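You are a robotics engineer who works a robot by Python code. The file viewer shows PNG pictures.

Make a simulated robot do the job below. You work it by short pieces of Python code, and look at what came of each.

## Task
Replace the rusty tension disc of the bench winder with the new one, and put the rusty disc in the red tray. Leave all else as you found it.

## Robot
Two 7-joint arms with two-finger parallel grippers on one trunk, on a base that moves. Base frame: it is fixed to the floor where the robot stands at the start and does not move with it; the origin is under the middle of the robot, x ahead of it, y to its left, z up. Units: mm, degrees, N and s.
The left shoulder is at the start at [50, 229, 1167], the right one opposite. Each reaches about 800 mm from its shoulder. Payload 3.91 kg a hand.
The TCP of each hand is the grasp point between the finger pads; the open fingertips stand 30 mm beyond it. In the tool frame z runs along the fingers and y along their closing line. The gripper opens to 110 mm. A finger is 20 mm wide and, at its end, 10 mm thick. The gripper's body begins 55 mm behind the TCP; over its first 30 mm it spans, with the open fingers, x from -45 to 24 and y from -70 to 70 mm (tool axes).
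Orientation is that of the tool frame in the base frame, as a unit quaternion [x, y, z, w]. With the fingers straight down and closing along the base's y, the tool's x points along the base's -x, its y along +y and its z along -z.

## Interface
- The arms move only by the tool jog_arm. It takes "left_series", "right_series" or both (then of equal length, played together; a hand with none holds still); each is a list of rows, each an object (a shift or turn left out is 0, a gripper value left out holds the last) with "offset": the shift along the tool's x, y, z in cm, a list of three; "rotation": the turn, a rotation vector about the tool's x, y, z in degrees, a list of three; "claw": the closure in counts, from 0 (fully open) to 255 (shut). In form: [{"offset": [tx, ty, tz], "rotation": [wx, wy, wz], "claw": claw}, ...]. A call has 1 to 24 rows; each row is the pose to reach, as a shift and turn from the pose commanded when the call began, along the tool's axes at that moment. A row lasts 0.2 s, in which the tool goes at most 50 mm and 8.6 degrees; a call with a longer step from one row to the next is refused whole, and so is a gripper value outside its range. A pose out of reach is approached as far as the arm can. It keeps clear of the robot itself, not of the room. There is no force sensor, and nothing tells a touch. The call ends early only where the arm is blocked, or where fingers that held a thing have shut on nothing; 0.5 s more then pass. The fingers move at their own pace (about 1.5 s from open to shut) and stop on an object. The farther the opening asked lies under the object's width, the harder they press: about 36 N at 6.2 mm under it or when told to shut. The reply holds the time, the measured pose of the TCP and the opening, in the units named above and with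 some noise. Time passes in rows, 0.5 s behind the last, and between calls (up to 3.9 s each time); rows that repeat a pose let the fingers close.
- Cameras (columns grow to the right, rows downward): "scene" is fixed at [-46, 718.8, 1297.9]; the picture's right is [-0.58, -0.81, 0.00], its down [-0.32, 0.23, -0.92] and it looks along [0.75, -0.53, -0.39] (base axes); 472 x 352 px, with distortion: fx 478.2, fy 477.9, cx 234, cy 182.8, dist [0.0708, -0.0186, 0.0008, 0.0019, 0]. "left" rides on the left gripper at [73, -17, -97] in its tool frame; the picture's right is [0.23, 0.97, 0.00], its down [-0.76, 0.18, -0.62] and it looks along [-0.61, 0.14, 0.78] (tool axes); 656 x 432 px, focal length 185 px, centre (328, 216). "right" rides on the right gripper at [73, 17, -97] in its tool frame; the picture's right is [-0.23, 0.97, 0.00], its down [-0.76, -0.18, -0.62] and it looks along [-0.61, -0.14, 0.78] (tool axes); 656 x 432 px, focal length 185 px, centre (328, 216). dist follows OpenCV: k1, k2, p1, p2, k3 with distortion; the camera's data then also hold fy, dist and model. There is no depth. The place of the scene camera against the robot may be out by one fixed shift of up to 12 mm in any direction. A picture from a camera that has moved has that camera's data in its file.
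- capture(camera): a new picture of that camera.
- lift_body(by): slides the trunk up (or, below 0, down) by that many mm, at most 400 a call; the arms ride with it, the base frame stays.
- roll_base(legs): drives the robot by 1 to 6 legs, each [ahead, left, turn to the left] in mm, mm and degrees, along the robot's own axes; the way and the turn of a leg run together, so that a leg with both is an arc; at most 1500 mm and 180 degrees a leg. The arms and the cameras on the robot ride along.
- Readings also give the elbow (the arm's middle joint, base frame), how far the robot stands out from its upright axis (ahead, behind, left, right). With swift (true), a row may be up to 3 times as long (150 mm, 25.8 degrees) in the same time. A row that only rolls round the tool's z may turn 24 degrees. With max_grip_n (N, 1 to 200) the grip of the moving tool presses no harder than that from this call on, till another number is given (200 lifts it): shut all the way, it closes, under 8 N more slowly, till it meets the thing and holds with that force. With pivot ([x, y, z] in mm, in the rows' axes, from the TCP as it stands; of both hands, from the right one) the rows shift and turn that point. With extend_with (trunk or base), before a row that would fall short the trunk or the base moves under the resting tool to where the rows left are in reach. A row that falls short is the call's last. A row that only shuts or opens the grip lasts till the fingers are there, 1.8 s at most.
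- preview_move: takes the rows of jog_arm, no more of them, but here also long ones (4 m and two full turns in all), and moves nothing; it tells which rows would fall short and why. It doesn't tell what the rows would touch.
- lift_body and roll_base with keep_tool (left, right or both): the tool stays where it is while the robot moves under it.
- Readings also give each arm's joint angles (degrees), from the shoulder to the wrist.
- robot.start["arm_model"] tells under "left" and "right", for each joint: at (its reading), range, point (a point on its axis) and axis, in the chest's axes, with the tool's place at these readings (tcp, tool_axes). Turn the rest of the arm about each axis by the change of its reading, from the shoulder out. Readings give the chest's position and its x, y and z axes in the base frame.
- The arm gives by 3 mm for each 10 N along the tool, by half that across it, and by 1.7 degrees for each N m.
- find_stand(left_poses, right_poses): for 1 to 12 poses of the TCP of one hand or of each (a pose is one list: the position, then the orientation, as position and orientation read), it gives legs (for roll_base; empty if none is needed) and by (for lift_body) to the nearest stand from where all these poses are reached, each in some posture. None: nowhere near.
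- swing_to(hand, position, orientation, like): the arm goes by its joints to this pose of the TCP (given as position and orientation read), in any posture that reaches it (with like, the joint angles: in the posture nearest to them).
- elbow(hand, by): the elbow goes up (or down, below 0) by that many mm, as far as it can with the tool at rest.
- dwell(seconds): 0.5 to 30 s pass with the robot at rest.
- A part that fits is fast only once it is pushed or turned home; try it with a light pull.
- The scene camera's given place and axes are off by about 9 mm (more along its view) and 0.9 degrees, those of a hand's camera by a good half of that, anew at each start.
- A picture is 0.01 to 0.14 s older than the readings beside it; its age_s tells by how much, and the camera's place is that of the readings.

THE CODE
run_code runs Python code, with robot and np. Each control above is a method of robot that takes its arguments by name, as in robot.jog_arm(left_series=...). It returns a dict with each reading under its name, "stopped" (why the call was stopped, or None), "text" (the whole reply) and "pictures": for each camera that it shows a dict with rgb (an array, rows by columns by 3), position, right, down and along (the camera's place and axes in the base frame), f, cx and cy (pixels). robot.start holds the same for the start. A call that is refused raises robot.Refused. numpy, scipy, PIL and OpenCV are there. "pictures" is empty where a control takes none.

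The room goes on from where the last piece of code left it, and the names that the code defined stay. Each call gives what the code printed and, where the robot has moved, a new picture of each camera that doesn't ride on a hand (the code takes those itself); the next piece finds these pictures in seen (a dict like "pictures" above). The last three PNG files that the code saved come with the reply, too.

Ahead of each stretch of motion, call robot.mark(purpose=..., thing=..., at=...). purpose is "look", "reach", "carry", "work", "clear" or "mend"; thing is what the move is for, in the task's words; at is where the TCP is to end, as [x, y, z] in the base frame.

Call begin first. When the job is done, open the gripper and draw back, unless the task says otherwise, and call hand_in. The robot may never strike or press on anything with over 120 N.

Request:
begin()

```text
The code runs in /workdir/runs/start0.
time_s: 0.0
left_position: [315.0, 437.0, 1094.8]
left_orientation: [-0.001, 1.0, 0.001, 0.001]
left_gripper_width: 109.9
left_joint angles: [21.2, 114.6, -14.3, 116.3, 114.1, -87.3, 18.2]
left_elbow: [22.5, 510.2, 1288.5]
right_position: [412.5, 51.6, 1073.5]
right_orientation: [-0.001, 1.0, 0.0, 0.0]
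right_gripper_width: 110.1
right_joint angles: [94.6, 4.9, -77.8, 87.2, -86.0, 102.7, -96.7]
right_elbow: [358.8, -235.6, 1193.7]
trunk travel left (down, up): [-387.0, 116.0]
robot x, y, heading: [-1.8, -2.4, -0.0]
stands out: [458.0, 295.0, 581.0, 295.0]
chest position: [0.6, 0.2, 1166.0]
chest axes: [[1.0, 0.0, 0.0], [0.0, 1.0, 0.0], [0.0, 0.0, 1.0]]
at 0 s; pictures: scene
```

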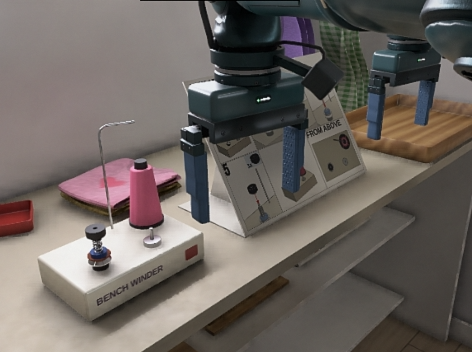

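```python
from PIL import Image
import cv2, json
print(robot.start.keys())
print(robot.start['text'])
print(robot.start['arm_model'])
def save(p,name,s=2):
    im=Image.fromarray(np.asarray(p['rgb']).astype(np.uint8))
    im=im.resize((im.width*s,im.height*s),Image.LANCZOS); im.save(name)
P={}
for c in ['scene','left','right']:
    r=robot.capture(camera=c); p=r['pictures'][c]; P[c+'0']=p
    print({k:v for k,v in p.items() if k!='rgb'})
    save(p,c+'.png',3 if c=='scene' else 2)
```

```text
dict_keys(['stopped', 'text', 'time_s', 'left_position', 'left_orientation', 'left_gripper_width', 'left_joint angles', 'left_elbow', 'right_position', 'right_orientation', 'right_gripper_width', 'right_joint angles', 'right_elbow', 'trunk travel left (down, up)', 'robot x, y, heading', 'stands out', 'chest position', 'chest axes', 'pictures', 'arm_model'])
time_s: 0.0
left_position: [315.0, 437.0, 1094.8]
left_orientation: [-0.001, 1.0, 0.001, 0.001]
left_gripper_width: 109.9
left_joint angles: [21.2, 114.6, -14.3, 116.3, 114.1, -87.3, 18.2]
left_elbow: [22.5, 510.2, 1288.5]
right_position: [412.5, 51.6, 1073.5]
right_orientation: [-0.001, 1.0, 0.0, 0.0]
right_gripper_width: 110.1
right_joint angles: [94.6, 4.9, -77.8, 87.2, -86.0, 102.7, -96.7]
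right_elbow: [358.8, -235.6, 1193.7]
trunk travel left (down, up): [-387.0, 116.0]
robot x, y, heading: [-1.8, -2.4, -0.0]
stands out: [458.0, 295.0, 581.0, 295.0]
chest position: [0.6, 0.2, 1166.0]
chest axes: [[1.0, 0.0, 0.0], [0.0, 1.0, 0.0], [0.0, 0.0, 1.0]]
{'left': {'at': [21.21, 114.58, -14.33, 116.31, 114.13, -87.3, 18.21], 'range': [[-66.0, 170.0], [-23.0, 147.0], [-147.0, 147.0], [2.0, 144.0], [-164.0, 164.0], [-115.0, 115.0], [-172.0, 172.0]], 'point': [[50.0, 164.6, 0.0], [50.0, 229.0, 0.0], [36.0, 313.6, 36.1], [23.0, 513.0, 123.0], [120.2, 500.3, 126.8], [313.9, 437.0, 117.5], [314.0, 437.0, 62.5]], 'axis': [[0.0, -1.0, 0.0], [0.9323, 0.0, 0.3618], [0.1505, -0.9094, -0.3878], [0.088, 0.403, -0.9109], [-0.9494, 0.3108, 0.0458], [-0.3112, -0.9504, -0.0018], [-0.0017, -0.0013, 1.0]], 'slides': [False, False, False, False, False, False, False], 'tcp': [314.2, 437.2, -72.5], 'tool_axes': [[-1.0, -0.0014, -0.0017], [-0.0014, 1.0, 0.0013], [0.0017, 0.0013, -1.0]]}, 'right': {'at': [94.55, 4.9, -77.83, 87.24, -85.96, 102.72, -96.72], 'range': [[-66.0, 170.0], [-23.0, 147.0], [-147.0, 147.0], [2.0, 144.0], [-164.0, 164.0], [-115.0, 115.0], [-172.0, 172.0]], 'point': [[50.0, -164.6, 0.0], [50.0, -229.0, 0.0], [142.4, -237.0, 7.4], [359.2, -236.0, 28.9], [390.0, -145.7, 51.4], [413.3, 51.9, 96.3], [413.3, 52.0, 41.3]], 'axis': [[0.0, -1.0, 0.0], [0.0794, 0.0, -0.9968], [0.9932, -0.0855, 0.0791], [-0.0956, -0.21, 0.973], [0.1143, 0.9687, 0.2203], [-0.9931, 0.1172, 0.0001], [-0.0001, 0.0001, -1.0]], 'slides': [False, False, False, False, False, False, False], 'tcp': [413.3, 52.0, -93.7], 'tool_axes': [[-1.0, 0.0002, 0.0001], [0.0002, 1.0, 0.0001], [-0.0001, 0.0001, -1.0]]}}
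{'position': array([ -46. ,  718.8, 1297.9]), 'right': array([-0.5809, -0.814 ,  0.    ]), 'down': array([-0.3174,  0.2265, -0.9209]), 'along': array([ 0.7496, -0.5349, -0.3899]), 'f': 478.2, 'cx': 234.0, 'cy': 182.8, 'fy': 477.9, 'dist': array([ 0.0708, -0.0186,  0.0008,  0.0019,  0.    ]), 'model': 'radial', 'age_s': 0.03}
{'position': array([ 241.1,  421. , 1193.1]), 'right': array([-0.2275,  0.9738,  0.0022]), 'down': array([0.7606, 0.1762, 0.6249]), 'along': array([ 0.6081,  0.1438, -0.7807]), 'f': 184.6, 'cx': 328.0, 'cy': 216.0, 'age_s': 0.022}
{'position': array([ 340.2,   69.7, 1171.4]), 'right': array([ 2.273e-01,  9.738e-01, -2.000e-04]), 'down': array([ 0.7611, -0.1775,  0.6238]), 'along': array([ 0.6075, -0.1419, -0.7815]), 'f': 184.6, 'cx': 328.0, 'cy': 216.0, 'age_s': 0.032}
at 0 s; pictures: scene.png, left.png, right.png
```

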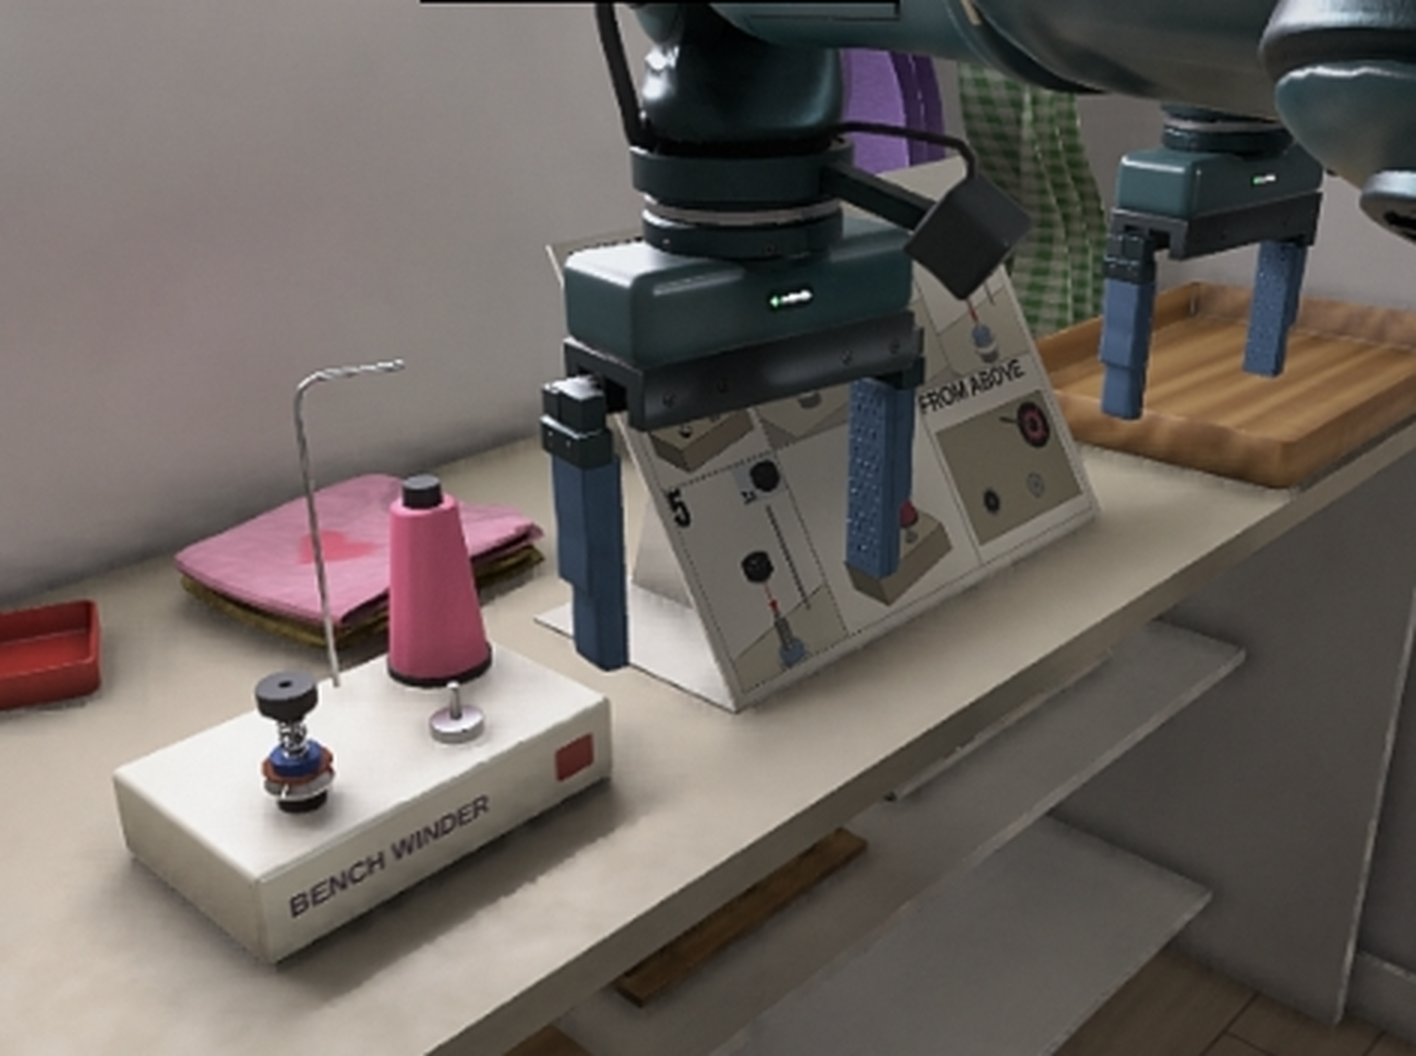

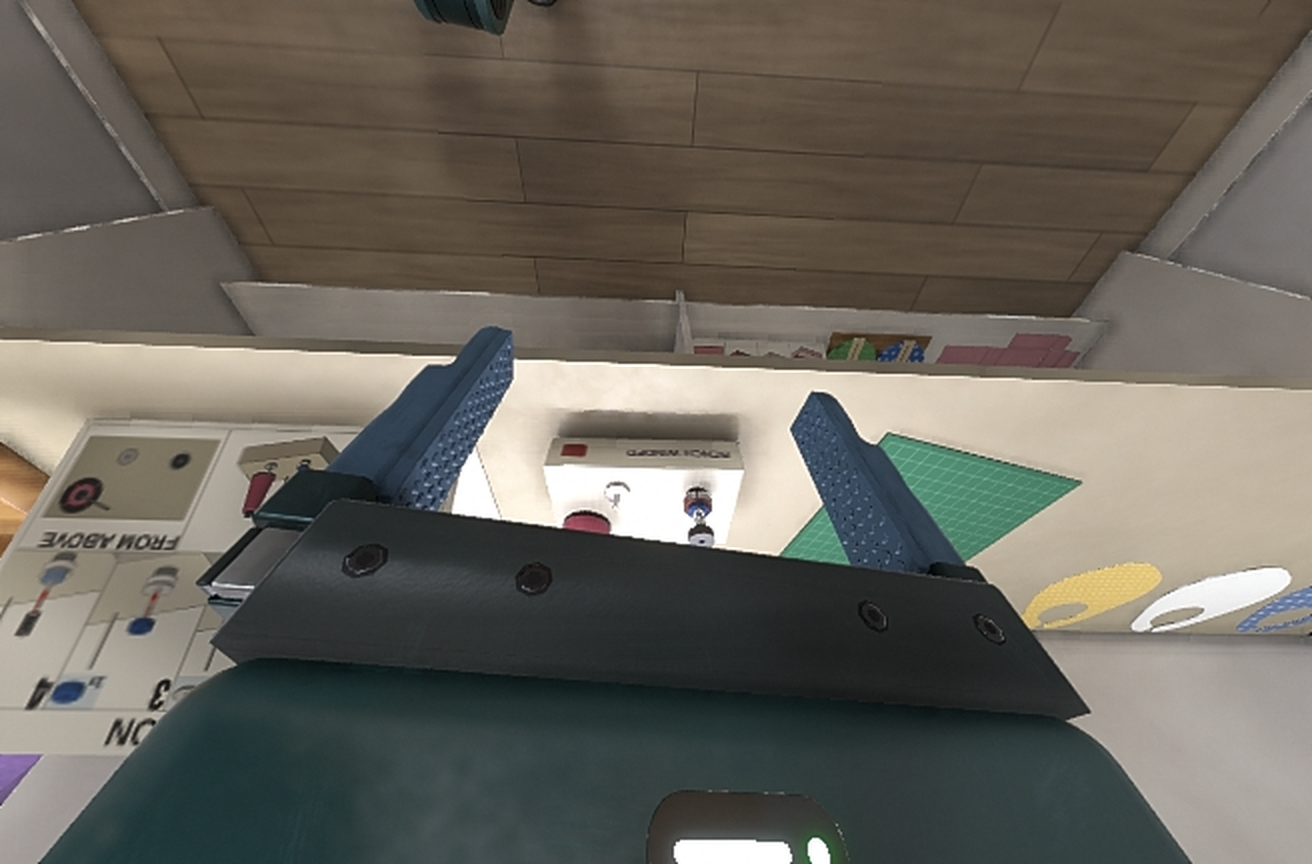

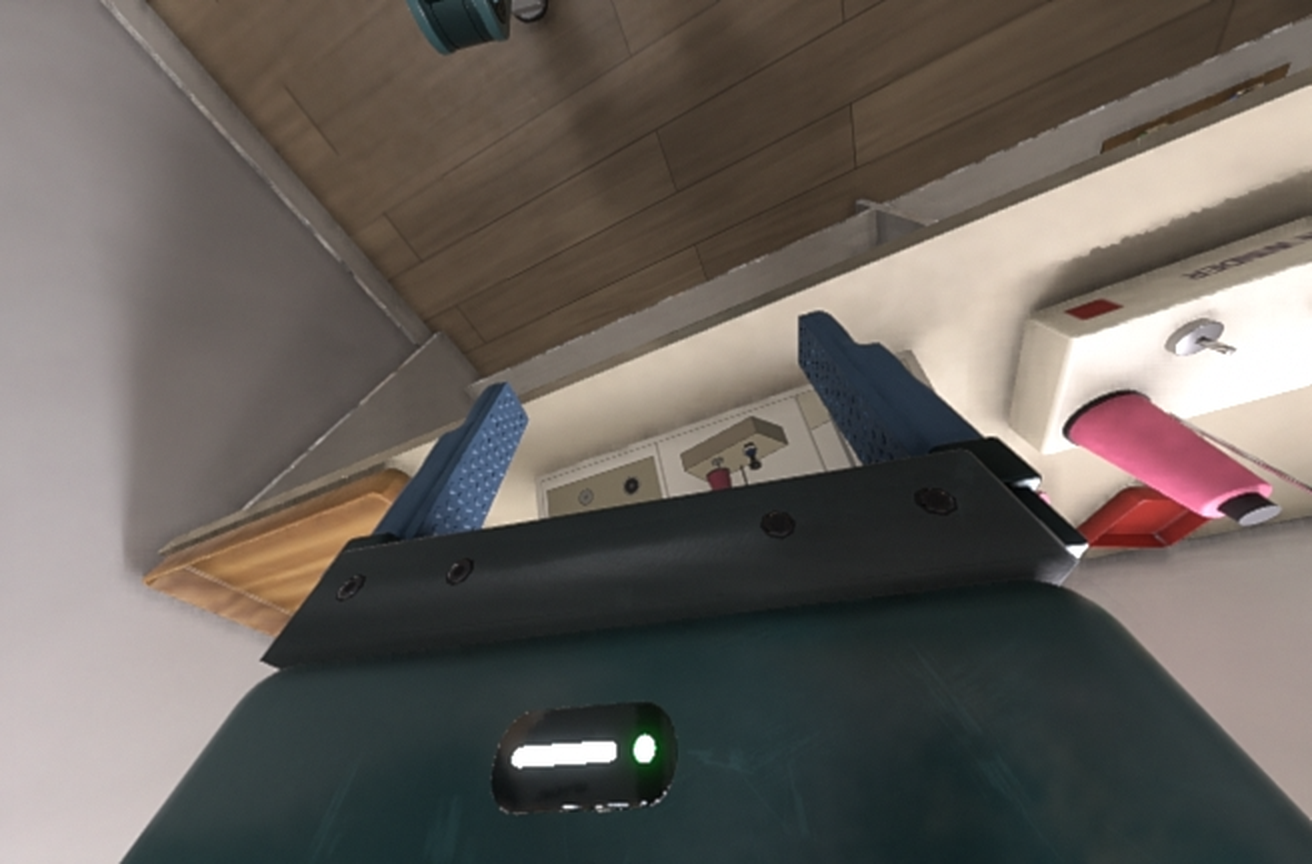

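```python
from scipy.spatial.transform import Rotation as Rot, Slerp
from scipy.optimize import least_squares
def ray(p,u,v):
    if 'dist' in p:
        K=np.array([[p['f'],0,p['cx']],[0,p['fy'],p['cy']],[0,0,1]])
        x,y=cv2.undistortPoints(np.array([[[u,v]]],float),K,np.array(p['dist']))[0,0]
    else: x,y=(u-p['cx'])/p['f'],(v-p['cy'])/p['f']
    d=x*np.array(p['right'])+y*np.array(p['down'])+np.array(p['along'])
    return np.array(p['position'],float),d/np.linalg.norm(d)
def proj(p,X):
    d=np.atleast_2d(np.array(X,float))-p['position']
    c=np.stack([d@p['right'],d@p['down'],d@p['along']],1)
    if 'dist' in p:
        K=np.array([[p['f'],0,p['cx']],[0,p['fy'],p['cy']],[0,0,1]])
        o=cv2.projectPoints(c,np.zeros(3),np.zeros(3),K,np.array(p['dist']))[0][:,0]
    else: o=c[:,:2]/c[:,2:]*p['f']+[p['cx'],p['cy']]
    return o[0] if np.ndim(X)==1 else o
def tri(*rs):
    A=np.zeros((3,3));b=np.zeros(3)
    for o,d in rs:
        M=np.eye(3)-np.outer(d,d);A+=M;b+=M@o
    X=np.linalg.solve(A,b)
    return X.round(1),[round(float(np.linalg.norm(np.cross(X-o,d))),1) for o,d in rs]
def onz(p,u,v,z):
    o,d=ray(p,u,v);return (o+d*(z-o[2])/d[2]).round(1)
def crop(p,box,name,s=6,rot=False):
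    im=Image.fromarray(np.asarray(p['rgb']).astype(np.uint8)).crop(box)
    im=im.resize((im.width*s,im.height*s),Image.BICUBIC)
    if rot: im=im.rotate(180)
    im.save(name)
def cap(c,n=6):
    ps=[robot.capture(camera=c)['pictures'][c] for i in range(n)]
    p=dict(ps[0]); p['rgb']=np.mean([q['rgb'] for q in ps],0)
    for k in ['position','right','down','along']: p[k]=np.mean([q[k] for q in ps],0)
    return p
S=P['scene0']=cap('scene');L=P['left0']=cap('left');R=P['right0']=cap('right')
print('knob top',tri(ray(S,286/3,686/3),ray(L,701/2,541/2)))
print('bobbin disc',tri(ray(S,456/3,720/3),ray(L,616/2,492/2),ray(R,1196/2,338/2)))
print('red button',tri(ray(S,575/3,757/3),ray(L,574/2,450/2),ray(R,1092/2,309/2)))
print('box top corner FL',tri(ray(S,262/3,882/3),ray(L,744/2,469/2)))
print('box bottom corner FL',tri(ray(S,275/3,962/3),ray(L,738/2,443/2)))
print('box top corner FR',tri(ray(S,610/3,700/3),ray(L,545/2,465/2),ray(R,1070/2,340/2)))
print('cone top',tri(ray(S,421/3,482/3),ray(R,1260/2,515/2)))
crop(S,(60,200,140,290),'a.png',10)
crop(L,(0,190,200,400),'b.png',5,True)
crop(S,(180,40,380,250),'c.png',5)
```

```text
knob top (array([533.4, 535.4, 981.4]), [4.0, 4.0])
bobbin disc (array([552.9, 444.6, 916.1]), [10.9, 4.5, 9.4])
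red button (array([528.4, 389.4, 886.4]), [10.8, 5.8, 9.6])
box top corner FL (array([482.6, 571.8, 921.8]), [2.7, 2.7])
box bottom corner FL (array([480.4, 571.7, 881.8]), [1.9, 1.9])
box top corner FR (array([538.6, 361.8, 907.1]), [11.0, 6.9, 8.9])
cone top (array([ 628.5,  419.6, 1021.1]), [9.3, 9.3])
at 0 s; pictures: a.png, b.png, c.png
```

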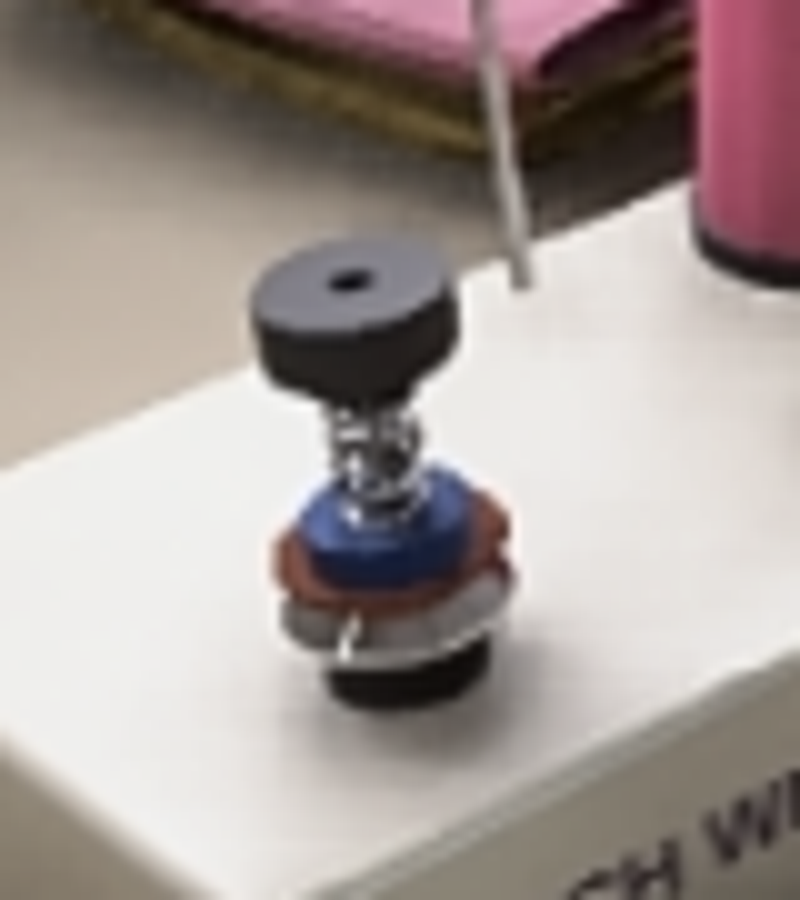

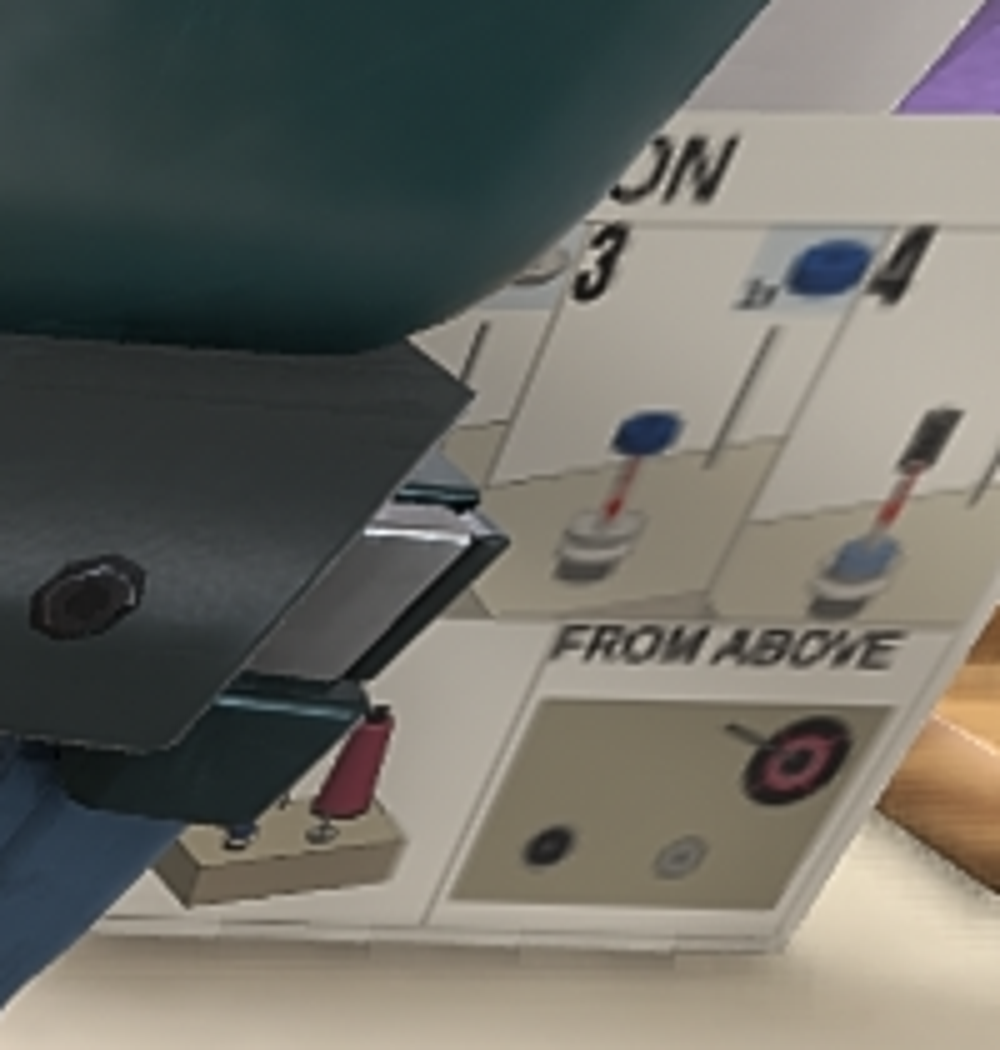

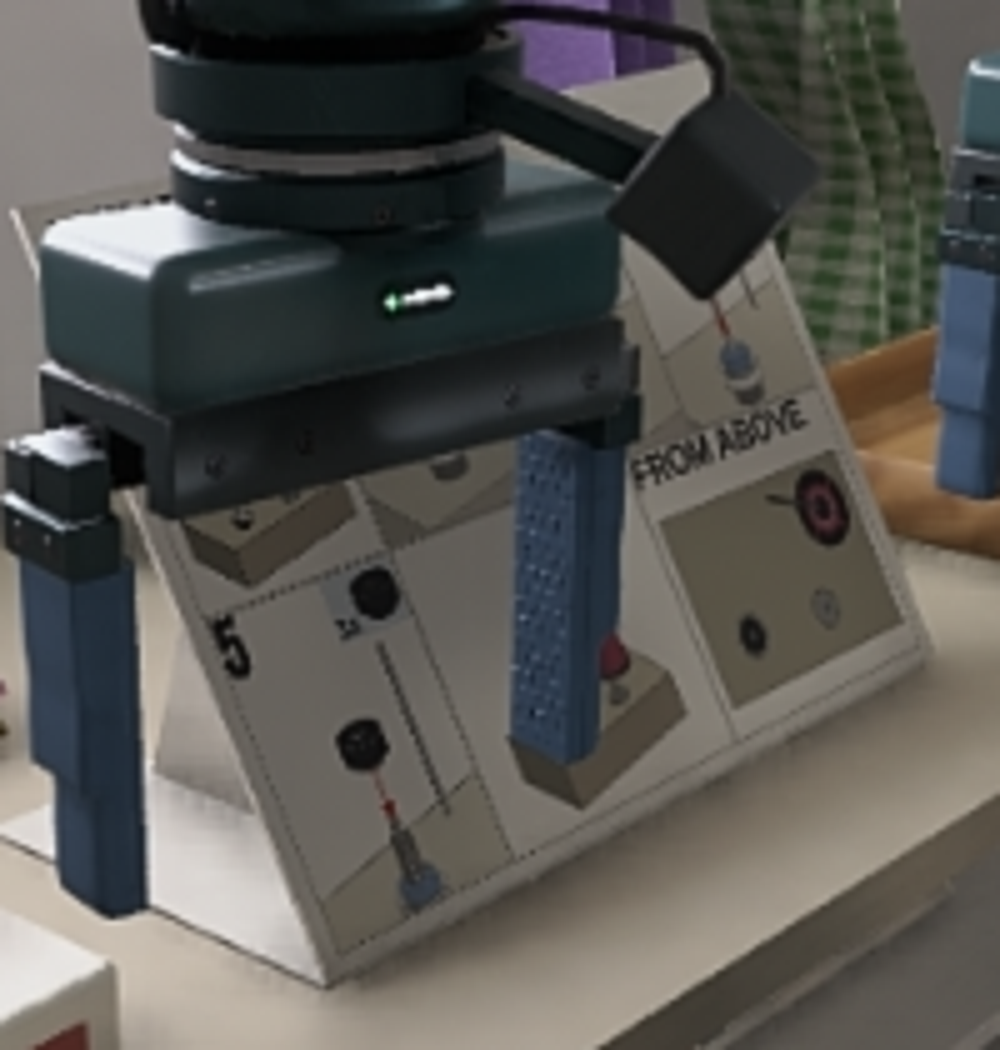

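```python
zt=880
for n,(u,v) in dict(tray_c1=(98,692),tray_c2=(0,710),edge1=(430,1054),edge2=(1290,500),card=(735,712),card2=(1098,518),wall=(100,580)).items(): print(n,onz(S,u/3,v/3,zt))
wb=onz(S,335/3,686/3,921);print('wire base',wb)
o,d=ray(S,298/3,390/3); t=np.linalg.norm((wb-o)[:2])/np.linalg.norm(d[:2]);print('wire top',o+t*d)
for n,(u,v) in dict(mat1=(888,432),mat2=(1081,482),mat3=(780,556),mat4=(970,556),edge1=(600,362),edge2=(1200,385),wall=(1100,632)).items(): print(n,onz(L,u/2,v/2,zt))
for n,(u,v) in dict(t1=(1125,490),t2=(1168,546),t3=(1085,545)).items(): print(n,onz(R,u/2,v/2,zt+15))
crop(L,(250,190,560,310),'a.png',4,True)
crop(R,(490,100,656,300),'b.png',5,True)
print(robot.find_stand(left_poses=[[533,535,980,0,1,0,0],[533,535,1060,0,1,0,0],[740,600,940,0,1,0,0],[560,750,910,0,1,0,0]]))
```

```text
tray_c1 [788.3 568.3 880. ]
tray_c2 [799.  619.6 880. ]
edge1 [393.6 540.8 880. ]
edge2 [ 565.3 -295.7  880. ]
card [545.2 273.1 880. ]
card2 [ 627.5 -141.8  880. ]
wall [957.5 523.5 880. ]
wire base [638.1 477.6 921. ]
wire top [ 638.65068135  479.16758456 1089.33726177]
mat1 [428.  724.6 880. ]
mat2 [ 443.9 1002.8  880. ]
mat3 [673.4 712.1 880. ]
mat4 [609.8 988.5 880. ]
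edge1 [414.6 408.  880. ]
edge2 [305.4 989.5 880. ]
wall [ 772.9 1425.6  880. ]
t1 [750.8 501.1 895. ]
t2 [883.3 611.  895. ]
t3 [857.  507.3 895. ]
{'stopped': None, 'text': 'legs: [[225.0, 225.0, 0.0]]\nby: 0.0', 'legs': [[225.0, 225.0, 0.0]], 'by': 0.0, 'pictures': {}}
at 0 s; pictures: scene, a.png, b.png
```

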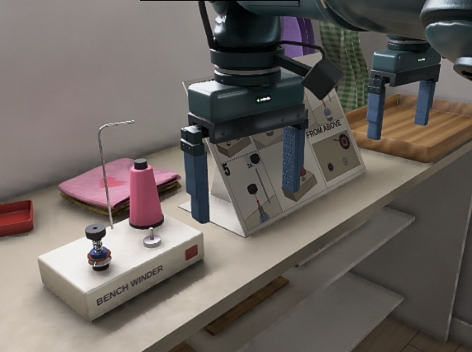

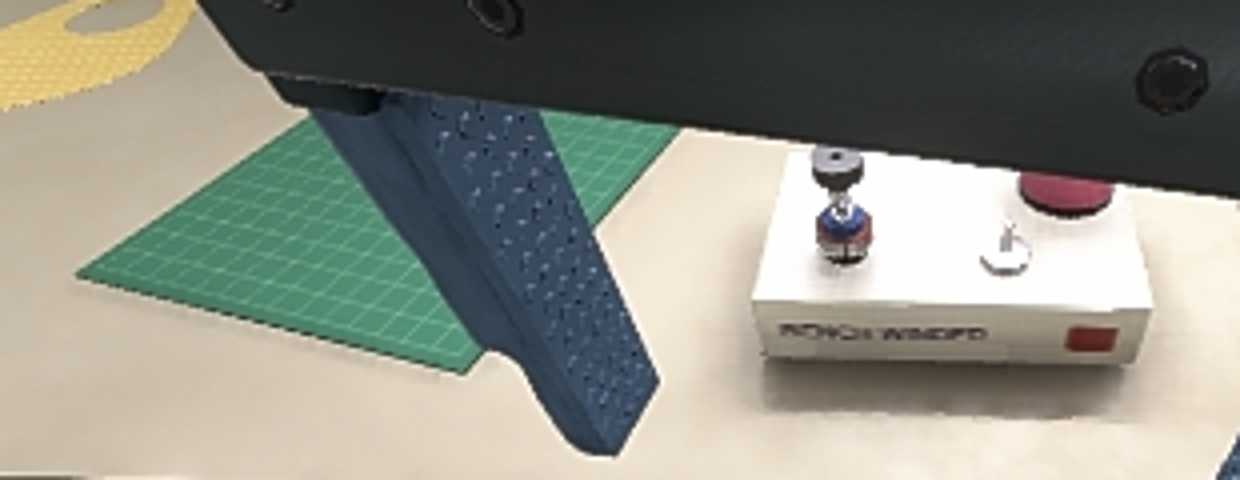

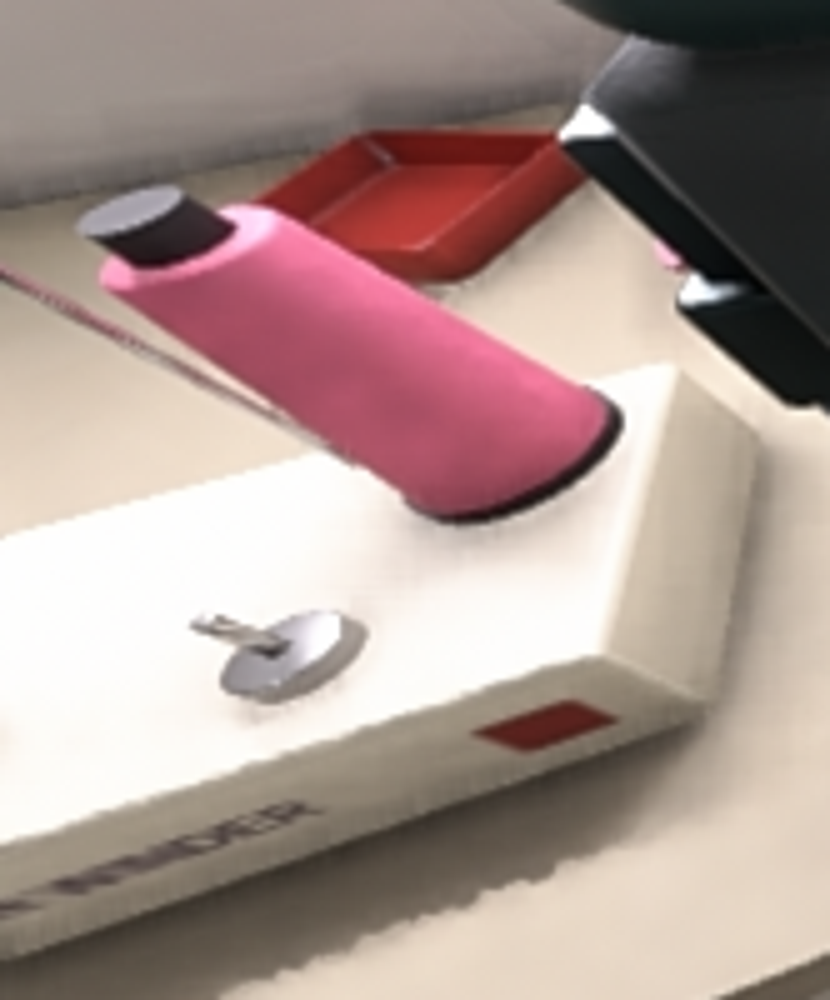

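```python
r=robot.capture(camera='left'); print(r['text'])
def ori(yaw=0,tilt=0):
    # fingers down, tilted forward by tilt, yawed about base z
    return Rot.from_euler('z',yaw,degrees=True)*Rot.from_euler('y',-tilt,degrees=True)*Rot.from_quat([0,1,0,0])
CMD={h:[np.array(robot.start[h+'_position'],float),Rot.from_quat(robot.start[h+'_orientation'])] for h in ['left','right']}
def w2c(w): return int(round(np.clip(255*(1-w/110),0,255)))
def path(h,wps,v=35,w=7,n=None,blend=25):
    p0,R0=CMD[h]; ps=[p0];Rs=[R0]
    for p,Rr in wps:
        ps.append(np.array(p,float)); Rs.append(Rs[-1] if Rr is None else Rr)
    seg=[max(np.linalg.norm(ps[i+1]-ps[i])/v,np.degrees((Rs[i].inv()*Rs[i+1]).magnitude())/w,1e-3) for i in range(len(wps))]
    T=np.r_[0,np.cumsum(seg)]
    if n is None: n=int(max(1,np.ceil(T[-1]*1.25)))
    u=np.arange(1,n+1)/n; a=0.2
    s=np.where(u<a,u*u/(2*a*(1-a)),np.where(u>1-a,1-(1-u)**2/(2*a*(1-a)),(u-a/2)/(1-a)))*T[-1]
    s=np.clip(s,0,T[-1]); sl=Slerp(T,Rot.concatenate(Rs)); A=np.array(ps)
    return [(np.array([np.interp(t,T,A[:,k]) for k in range(3)]),sl(t)) for t in s]
def rows(h,poses,width=None):
    p0,R0=CMD[h];out=[]
    for p,Rr in poses:
        d={'offset':(R0.inv().apply(p-p0)/10).tolist(),'rotation':(R0.inv()*Rr).as_rotvec(degrees=True).tolist()}
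        if width is not None: d['claw']=w2c(width)
        out.append(d)
    return out
def rep(r,h):
    print(h,'t',r['time_s'],'stop',r['stopped'],'pos',r[h+'_position'],'cmd',CMD[h][0].round(1),'q',r[h+'_orientation'],'w',r[h+'_gripper_width'],'J',r[h+'_joint angles'],'elb',r[h+'_elbow'])
def go(h,wps,width=None,v=35,w=7,n=None,**kw):
    global last
    poses=path(h,wps,v,w,n)
    r=robot.jog_arm(**{h+'_series':rows(h,poses,width)},**kw); last=r
    CMD[h]=list(poses[-1])
    rep(r,h)
    if r['stopped']: print(r['text'])
    return r
print(robot.preview_move(left_series=rows('left',path('left',[([450,610,1110],ori(11,22))])))['text'])
robot.mark(purpose='look',thing='bench winder and new tension disc',at=[450,610,1110])
r=go('left',[([450,610,1110],ori(11,22))])
print(r['text'])
L=P['left1']=cap('left');S=P['scene1']=cap('scene')
crop(L,(0,0,656,432),'a.png',2,True);crop(S,(0,0,472,352),'b.png',3)
```

```text
taken
every row is in reach
left t 2.1 stop None pos [449.4, 610.0, 1108.7] cmd [ 450.  610. 1110.] q [-0.094, 0.977, 0.017, 0.191] w 109.9 J [-11.2, 108.9, 9.4, 75.1, 108.8, -70.4, -0.2] elb [90.1, 522.3, 1265.9]
time_s: 2.1
left_position: [449.4, 610.0, 1108.7]
left_orientation: [-0.094, 0.977, 0.017, 0.191]
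left_gripper_width: 109.9
left_joint angles: [-11.2, 108.9, 9.4, 75.1, 108.8, -70.4, -0.2]
left_elbow: [90.1, 522.3, 1265.9]
right_position: [412.4, 51.6, 1073.5]
right_orientation: [-0.001, 1.0, 0.0, 0.0]
right_gripper_width: 110.1
right_joint angles: [94.5, 4.9, -77.9, 87.3, -86.0, 102.6, -96.7]
right_elbow: [362.7, -235.9, 1194.2]
left joints allow a turn about the tool's z of: [170.0, -190.0]
trunk travel left (down, up): [-387.0, 116.0]
robot x, y, heading: [-1.8, -2.4, -0.0]
stands out: [481.0, 295.0, 681.0, 295.0]
chest position: [-1.1, 0.2, 1168.3]
chest axes: [[1.0, 0.0, 0.0001], [0.0, 1.0, -0.0001], [-0.0001, 0.0001, 1.0]]
at 2 s; pictures: scene, a.png, b.png
```

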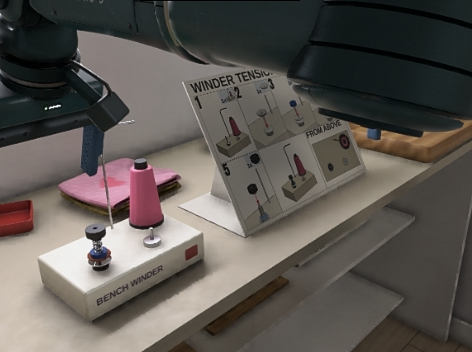

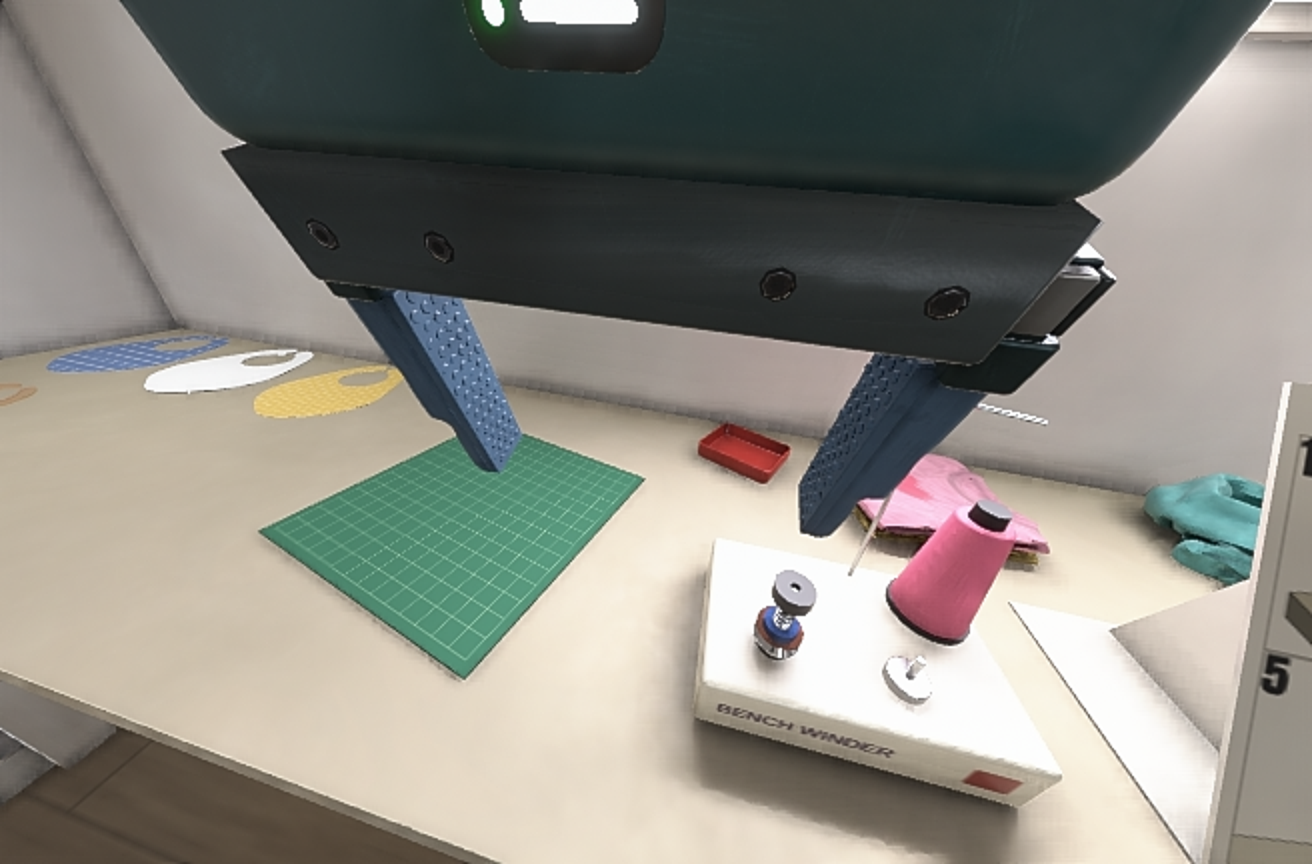

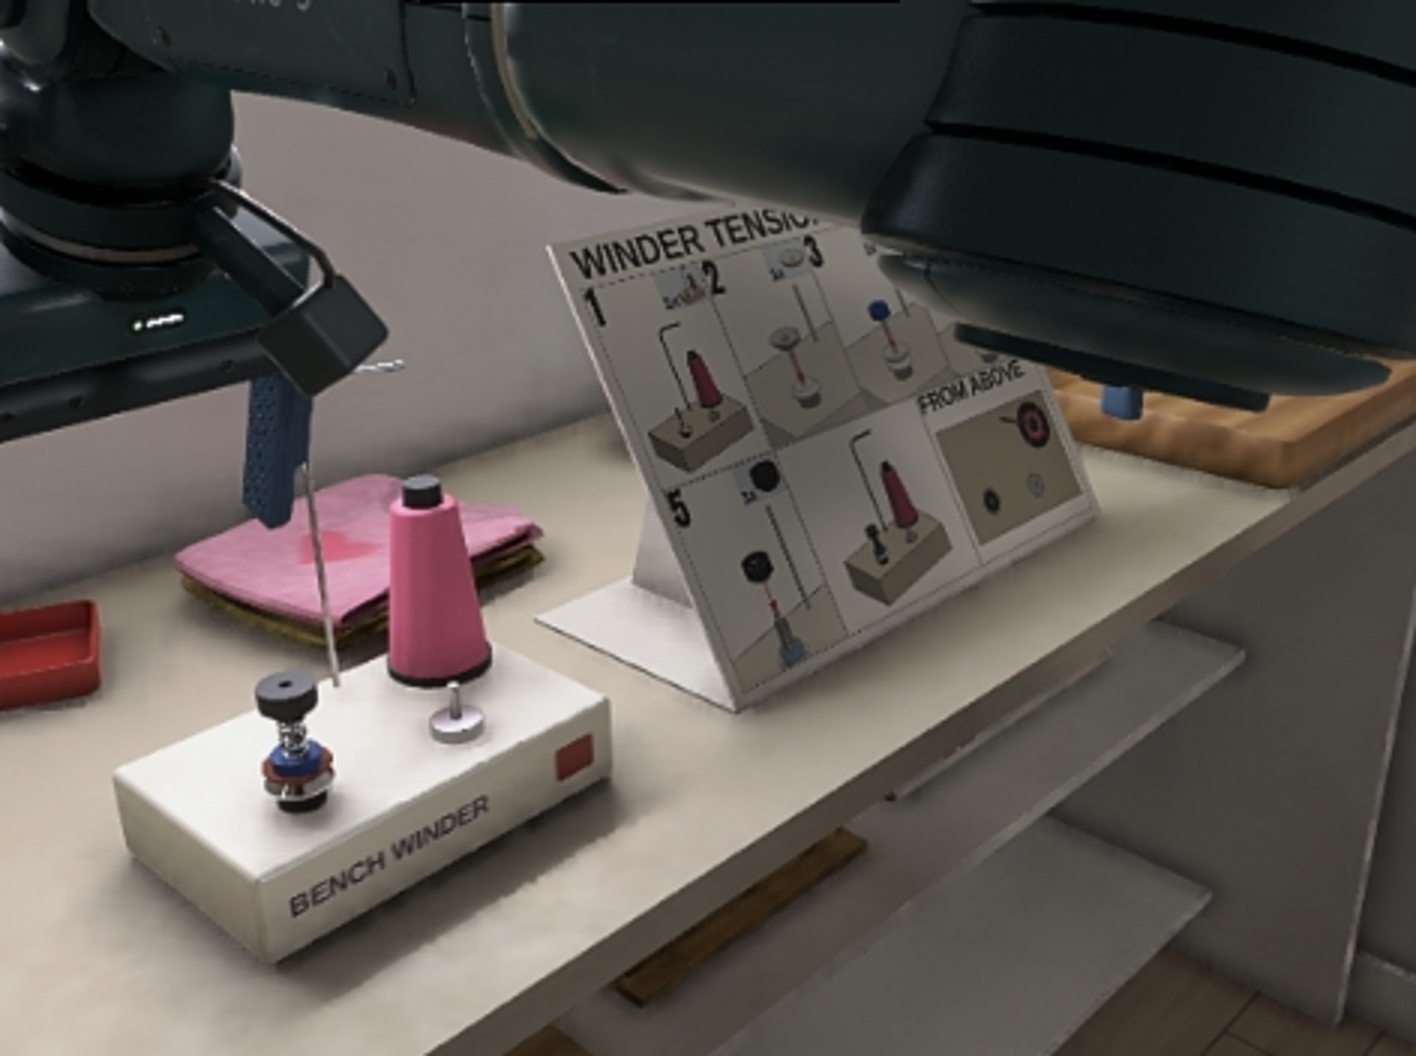

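```python
S=P['scene1']=cap('scene',16)
crop(S,(180,60,370,240),'a.png',7)
crop(L,(170,70,310,190),'b.png',9,True)
crop(L,(240,170,656,290),'c.png',4,True)
```

```text
at 2 s; pictures: a.png, b.png, c.png
```

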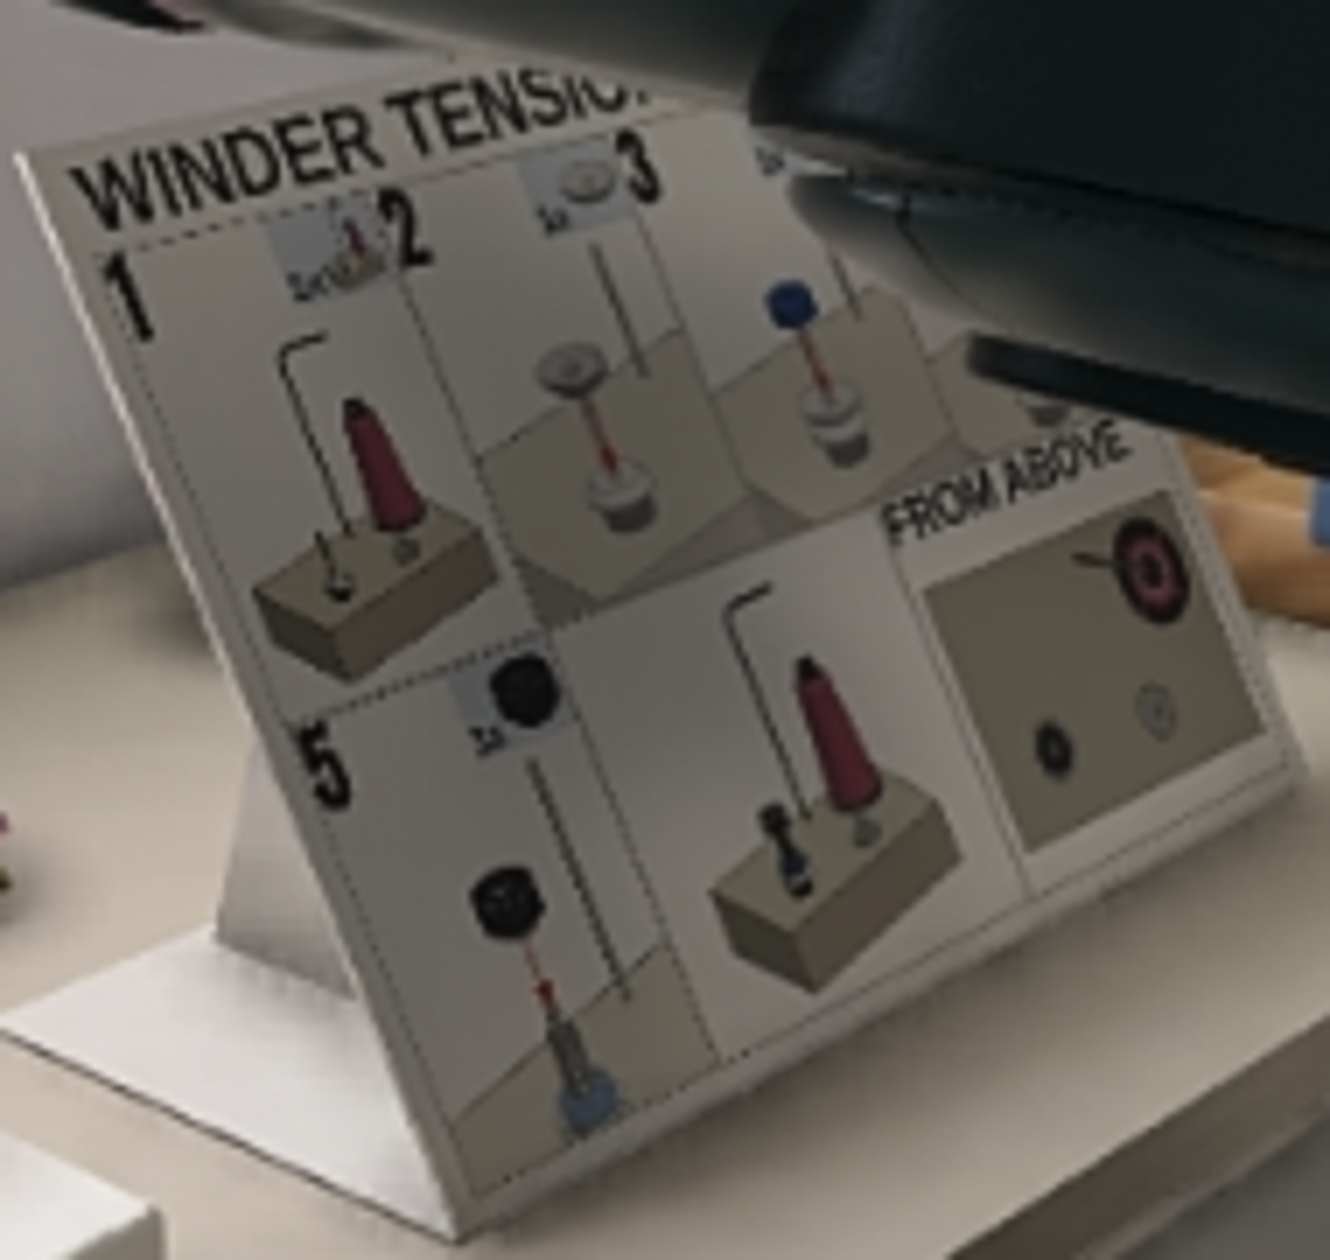

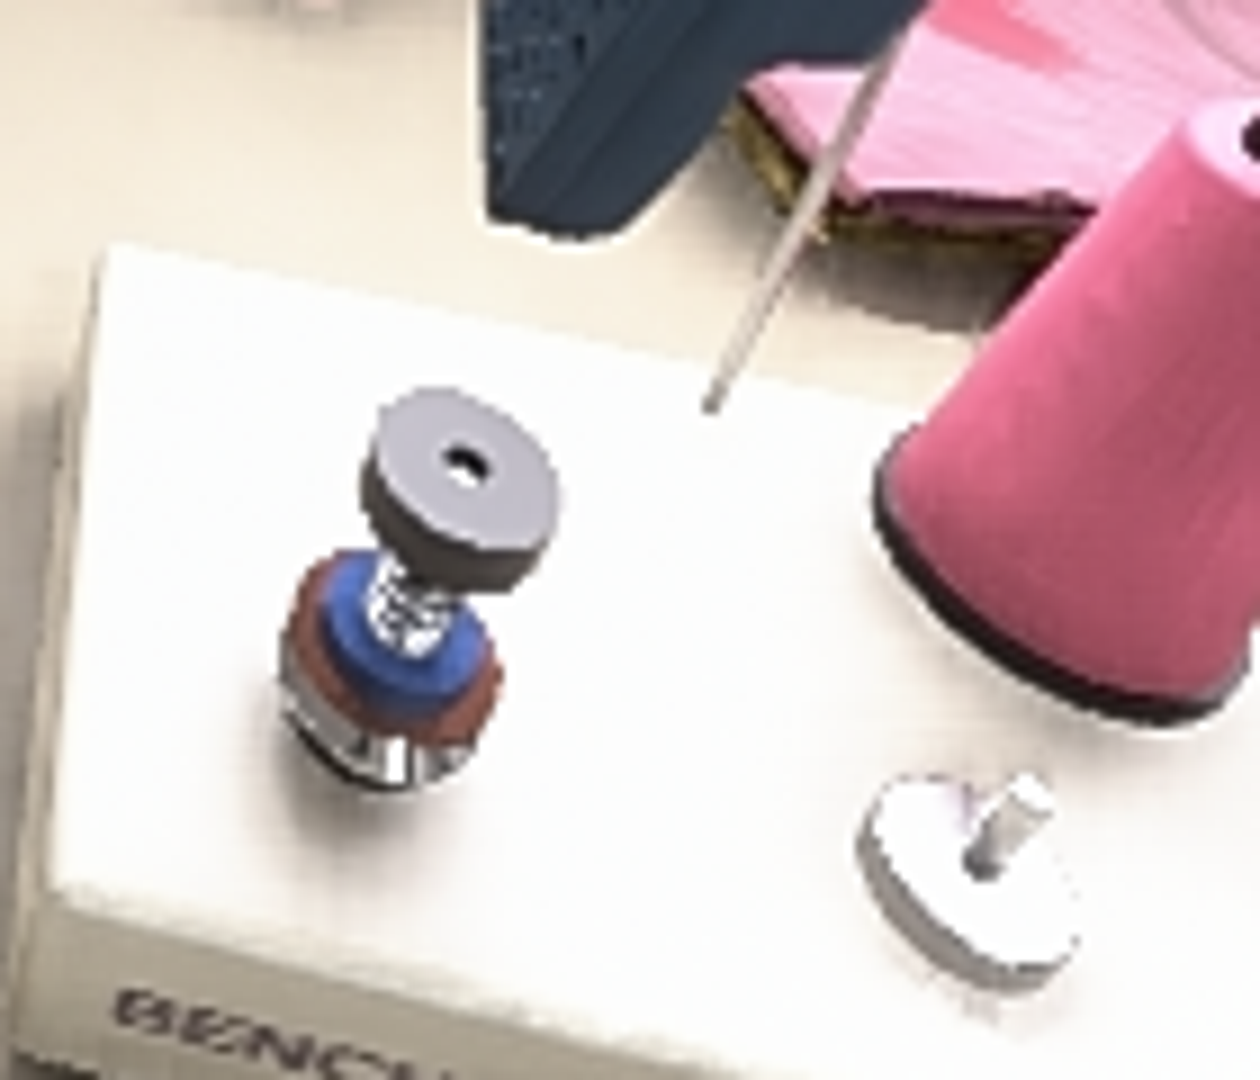

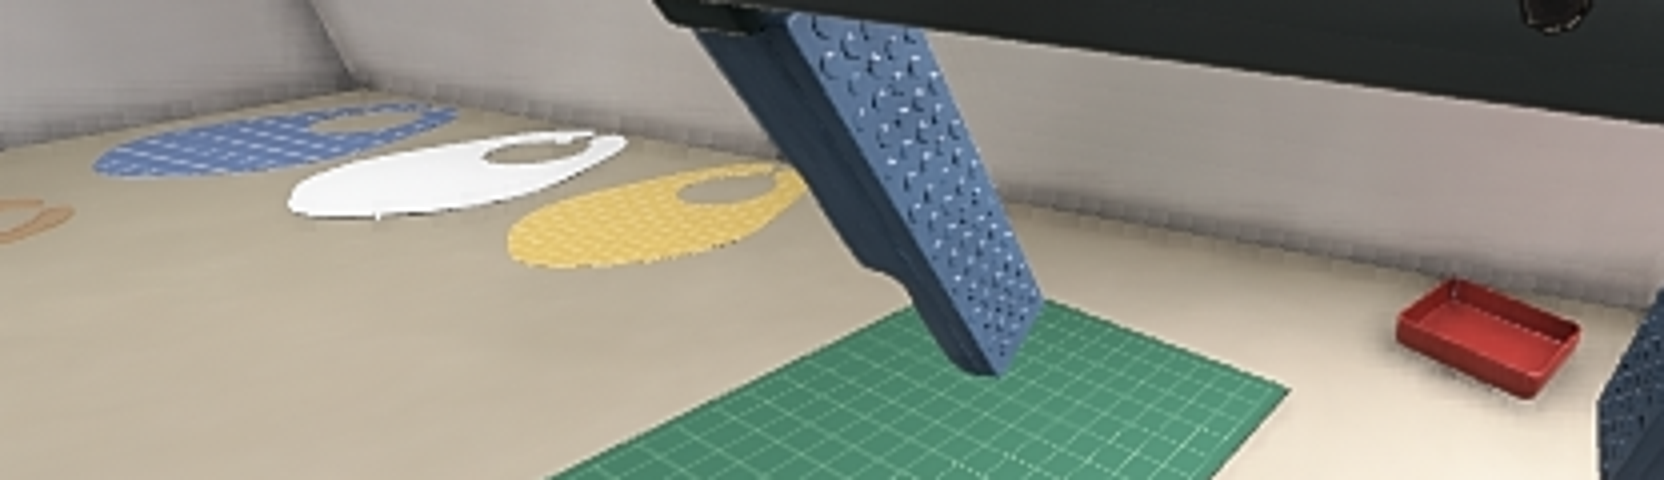

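```python
def rl(u,v,s=2,box=(0,0,656,432)):  # coords in a rotated crop -> raw pixel
    return box[2]-u/s, box[3]-v/s
L0=P['left0'];L1=P['left1'];R0=P['right0']
print('mat1',tri(ray(L0,444,216),ray(L1,*rl(465,680))))
print('mat2',tri(ray(L0,540.5,241),ray(L1,*rl(260,531))))
print('knob',tri(ray(L0,*rl(838,158,4,(250,190,560,310))),ray(L1,*rl(466,463,9,(170,70,310,190)))))
print('FL',tri(ray(L0,*rl(752,301,4,(250,190,560,310))),ray(L1,*rl(50,890,9,(170,70,310,190)))))
print('button',tri(ray(L0,287,225),ray(L1,*rl(992,782)),ray(R0,546,154.5)))
print('tray',tri(ray(S,98/3,657/3),ray(L1,*rl(768,474)),ray(R0,*rl(432,250,5,(490,100,656,300)))))
def ortho(p,z=870,x=(200,1100),y=(-500,1500),s=0.7):
    xs=np.arange(x[1],x[0],-1/s);ys=np.arange(y[1],y[0],-1/s)
    Y,X=np.meshgrid(ys,xs);pts=np.stack([X.ravel(),Y.ravel(),np.full(X.size,z)],1)
    uv=proj(p,pts).astype(np.float32)-0.5; c=(pts-p['position']); c=c@p['along']/np.linalg.norm(c,axis=1); uv[c<(0.7 if 'dist' in p else 0.1)]=-10
    uv=uv.reshape(X.shape+(2,))
    return cv2.remap(np.asarray(p['rgb']).astype(np.uint8),uv[...,0],uv[...,1],cv2.INTER_CUBIC)
Image.fromarray(np.vstack([ortho(L0),ortho(L1)])).save('a.png')
Image.fromarray(np.vstack([ortho(R0),ortho(P['scene0'])])).save('b.png')
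crop(L0,(320,135,570,200),'c.png',6,True)
```

```text
mat1 (array([438.7, 739.9, 863.5]), [1.1, 1.1])
mat2 (array([ 453.9, 1028.6,  865.2]), [1.1, 1.1])
knob (array([540. , 537.5, 972.4]), [0.5, 0.5])
FL (array([491.1, 576.5, 909.9]), [0.6, 0.6])
button (array([530.1, 391. , 878.2]), [3.9, 3.4, 5.0])
tray (array([810.7, 564.6, 880.2]), [11.5, 7.4, 8.2])
at 2 s; pictures: a.png, b.png, c.png
```

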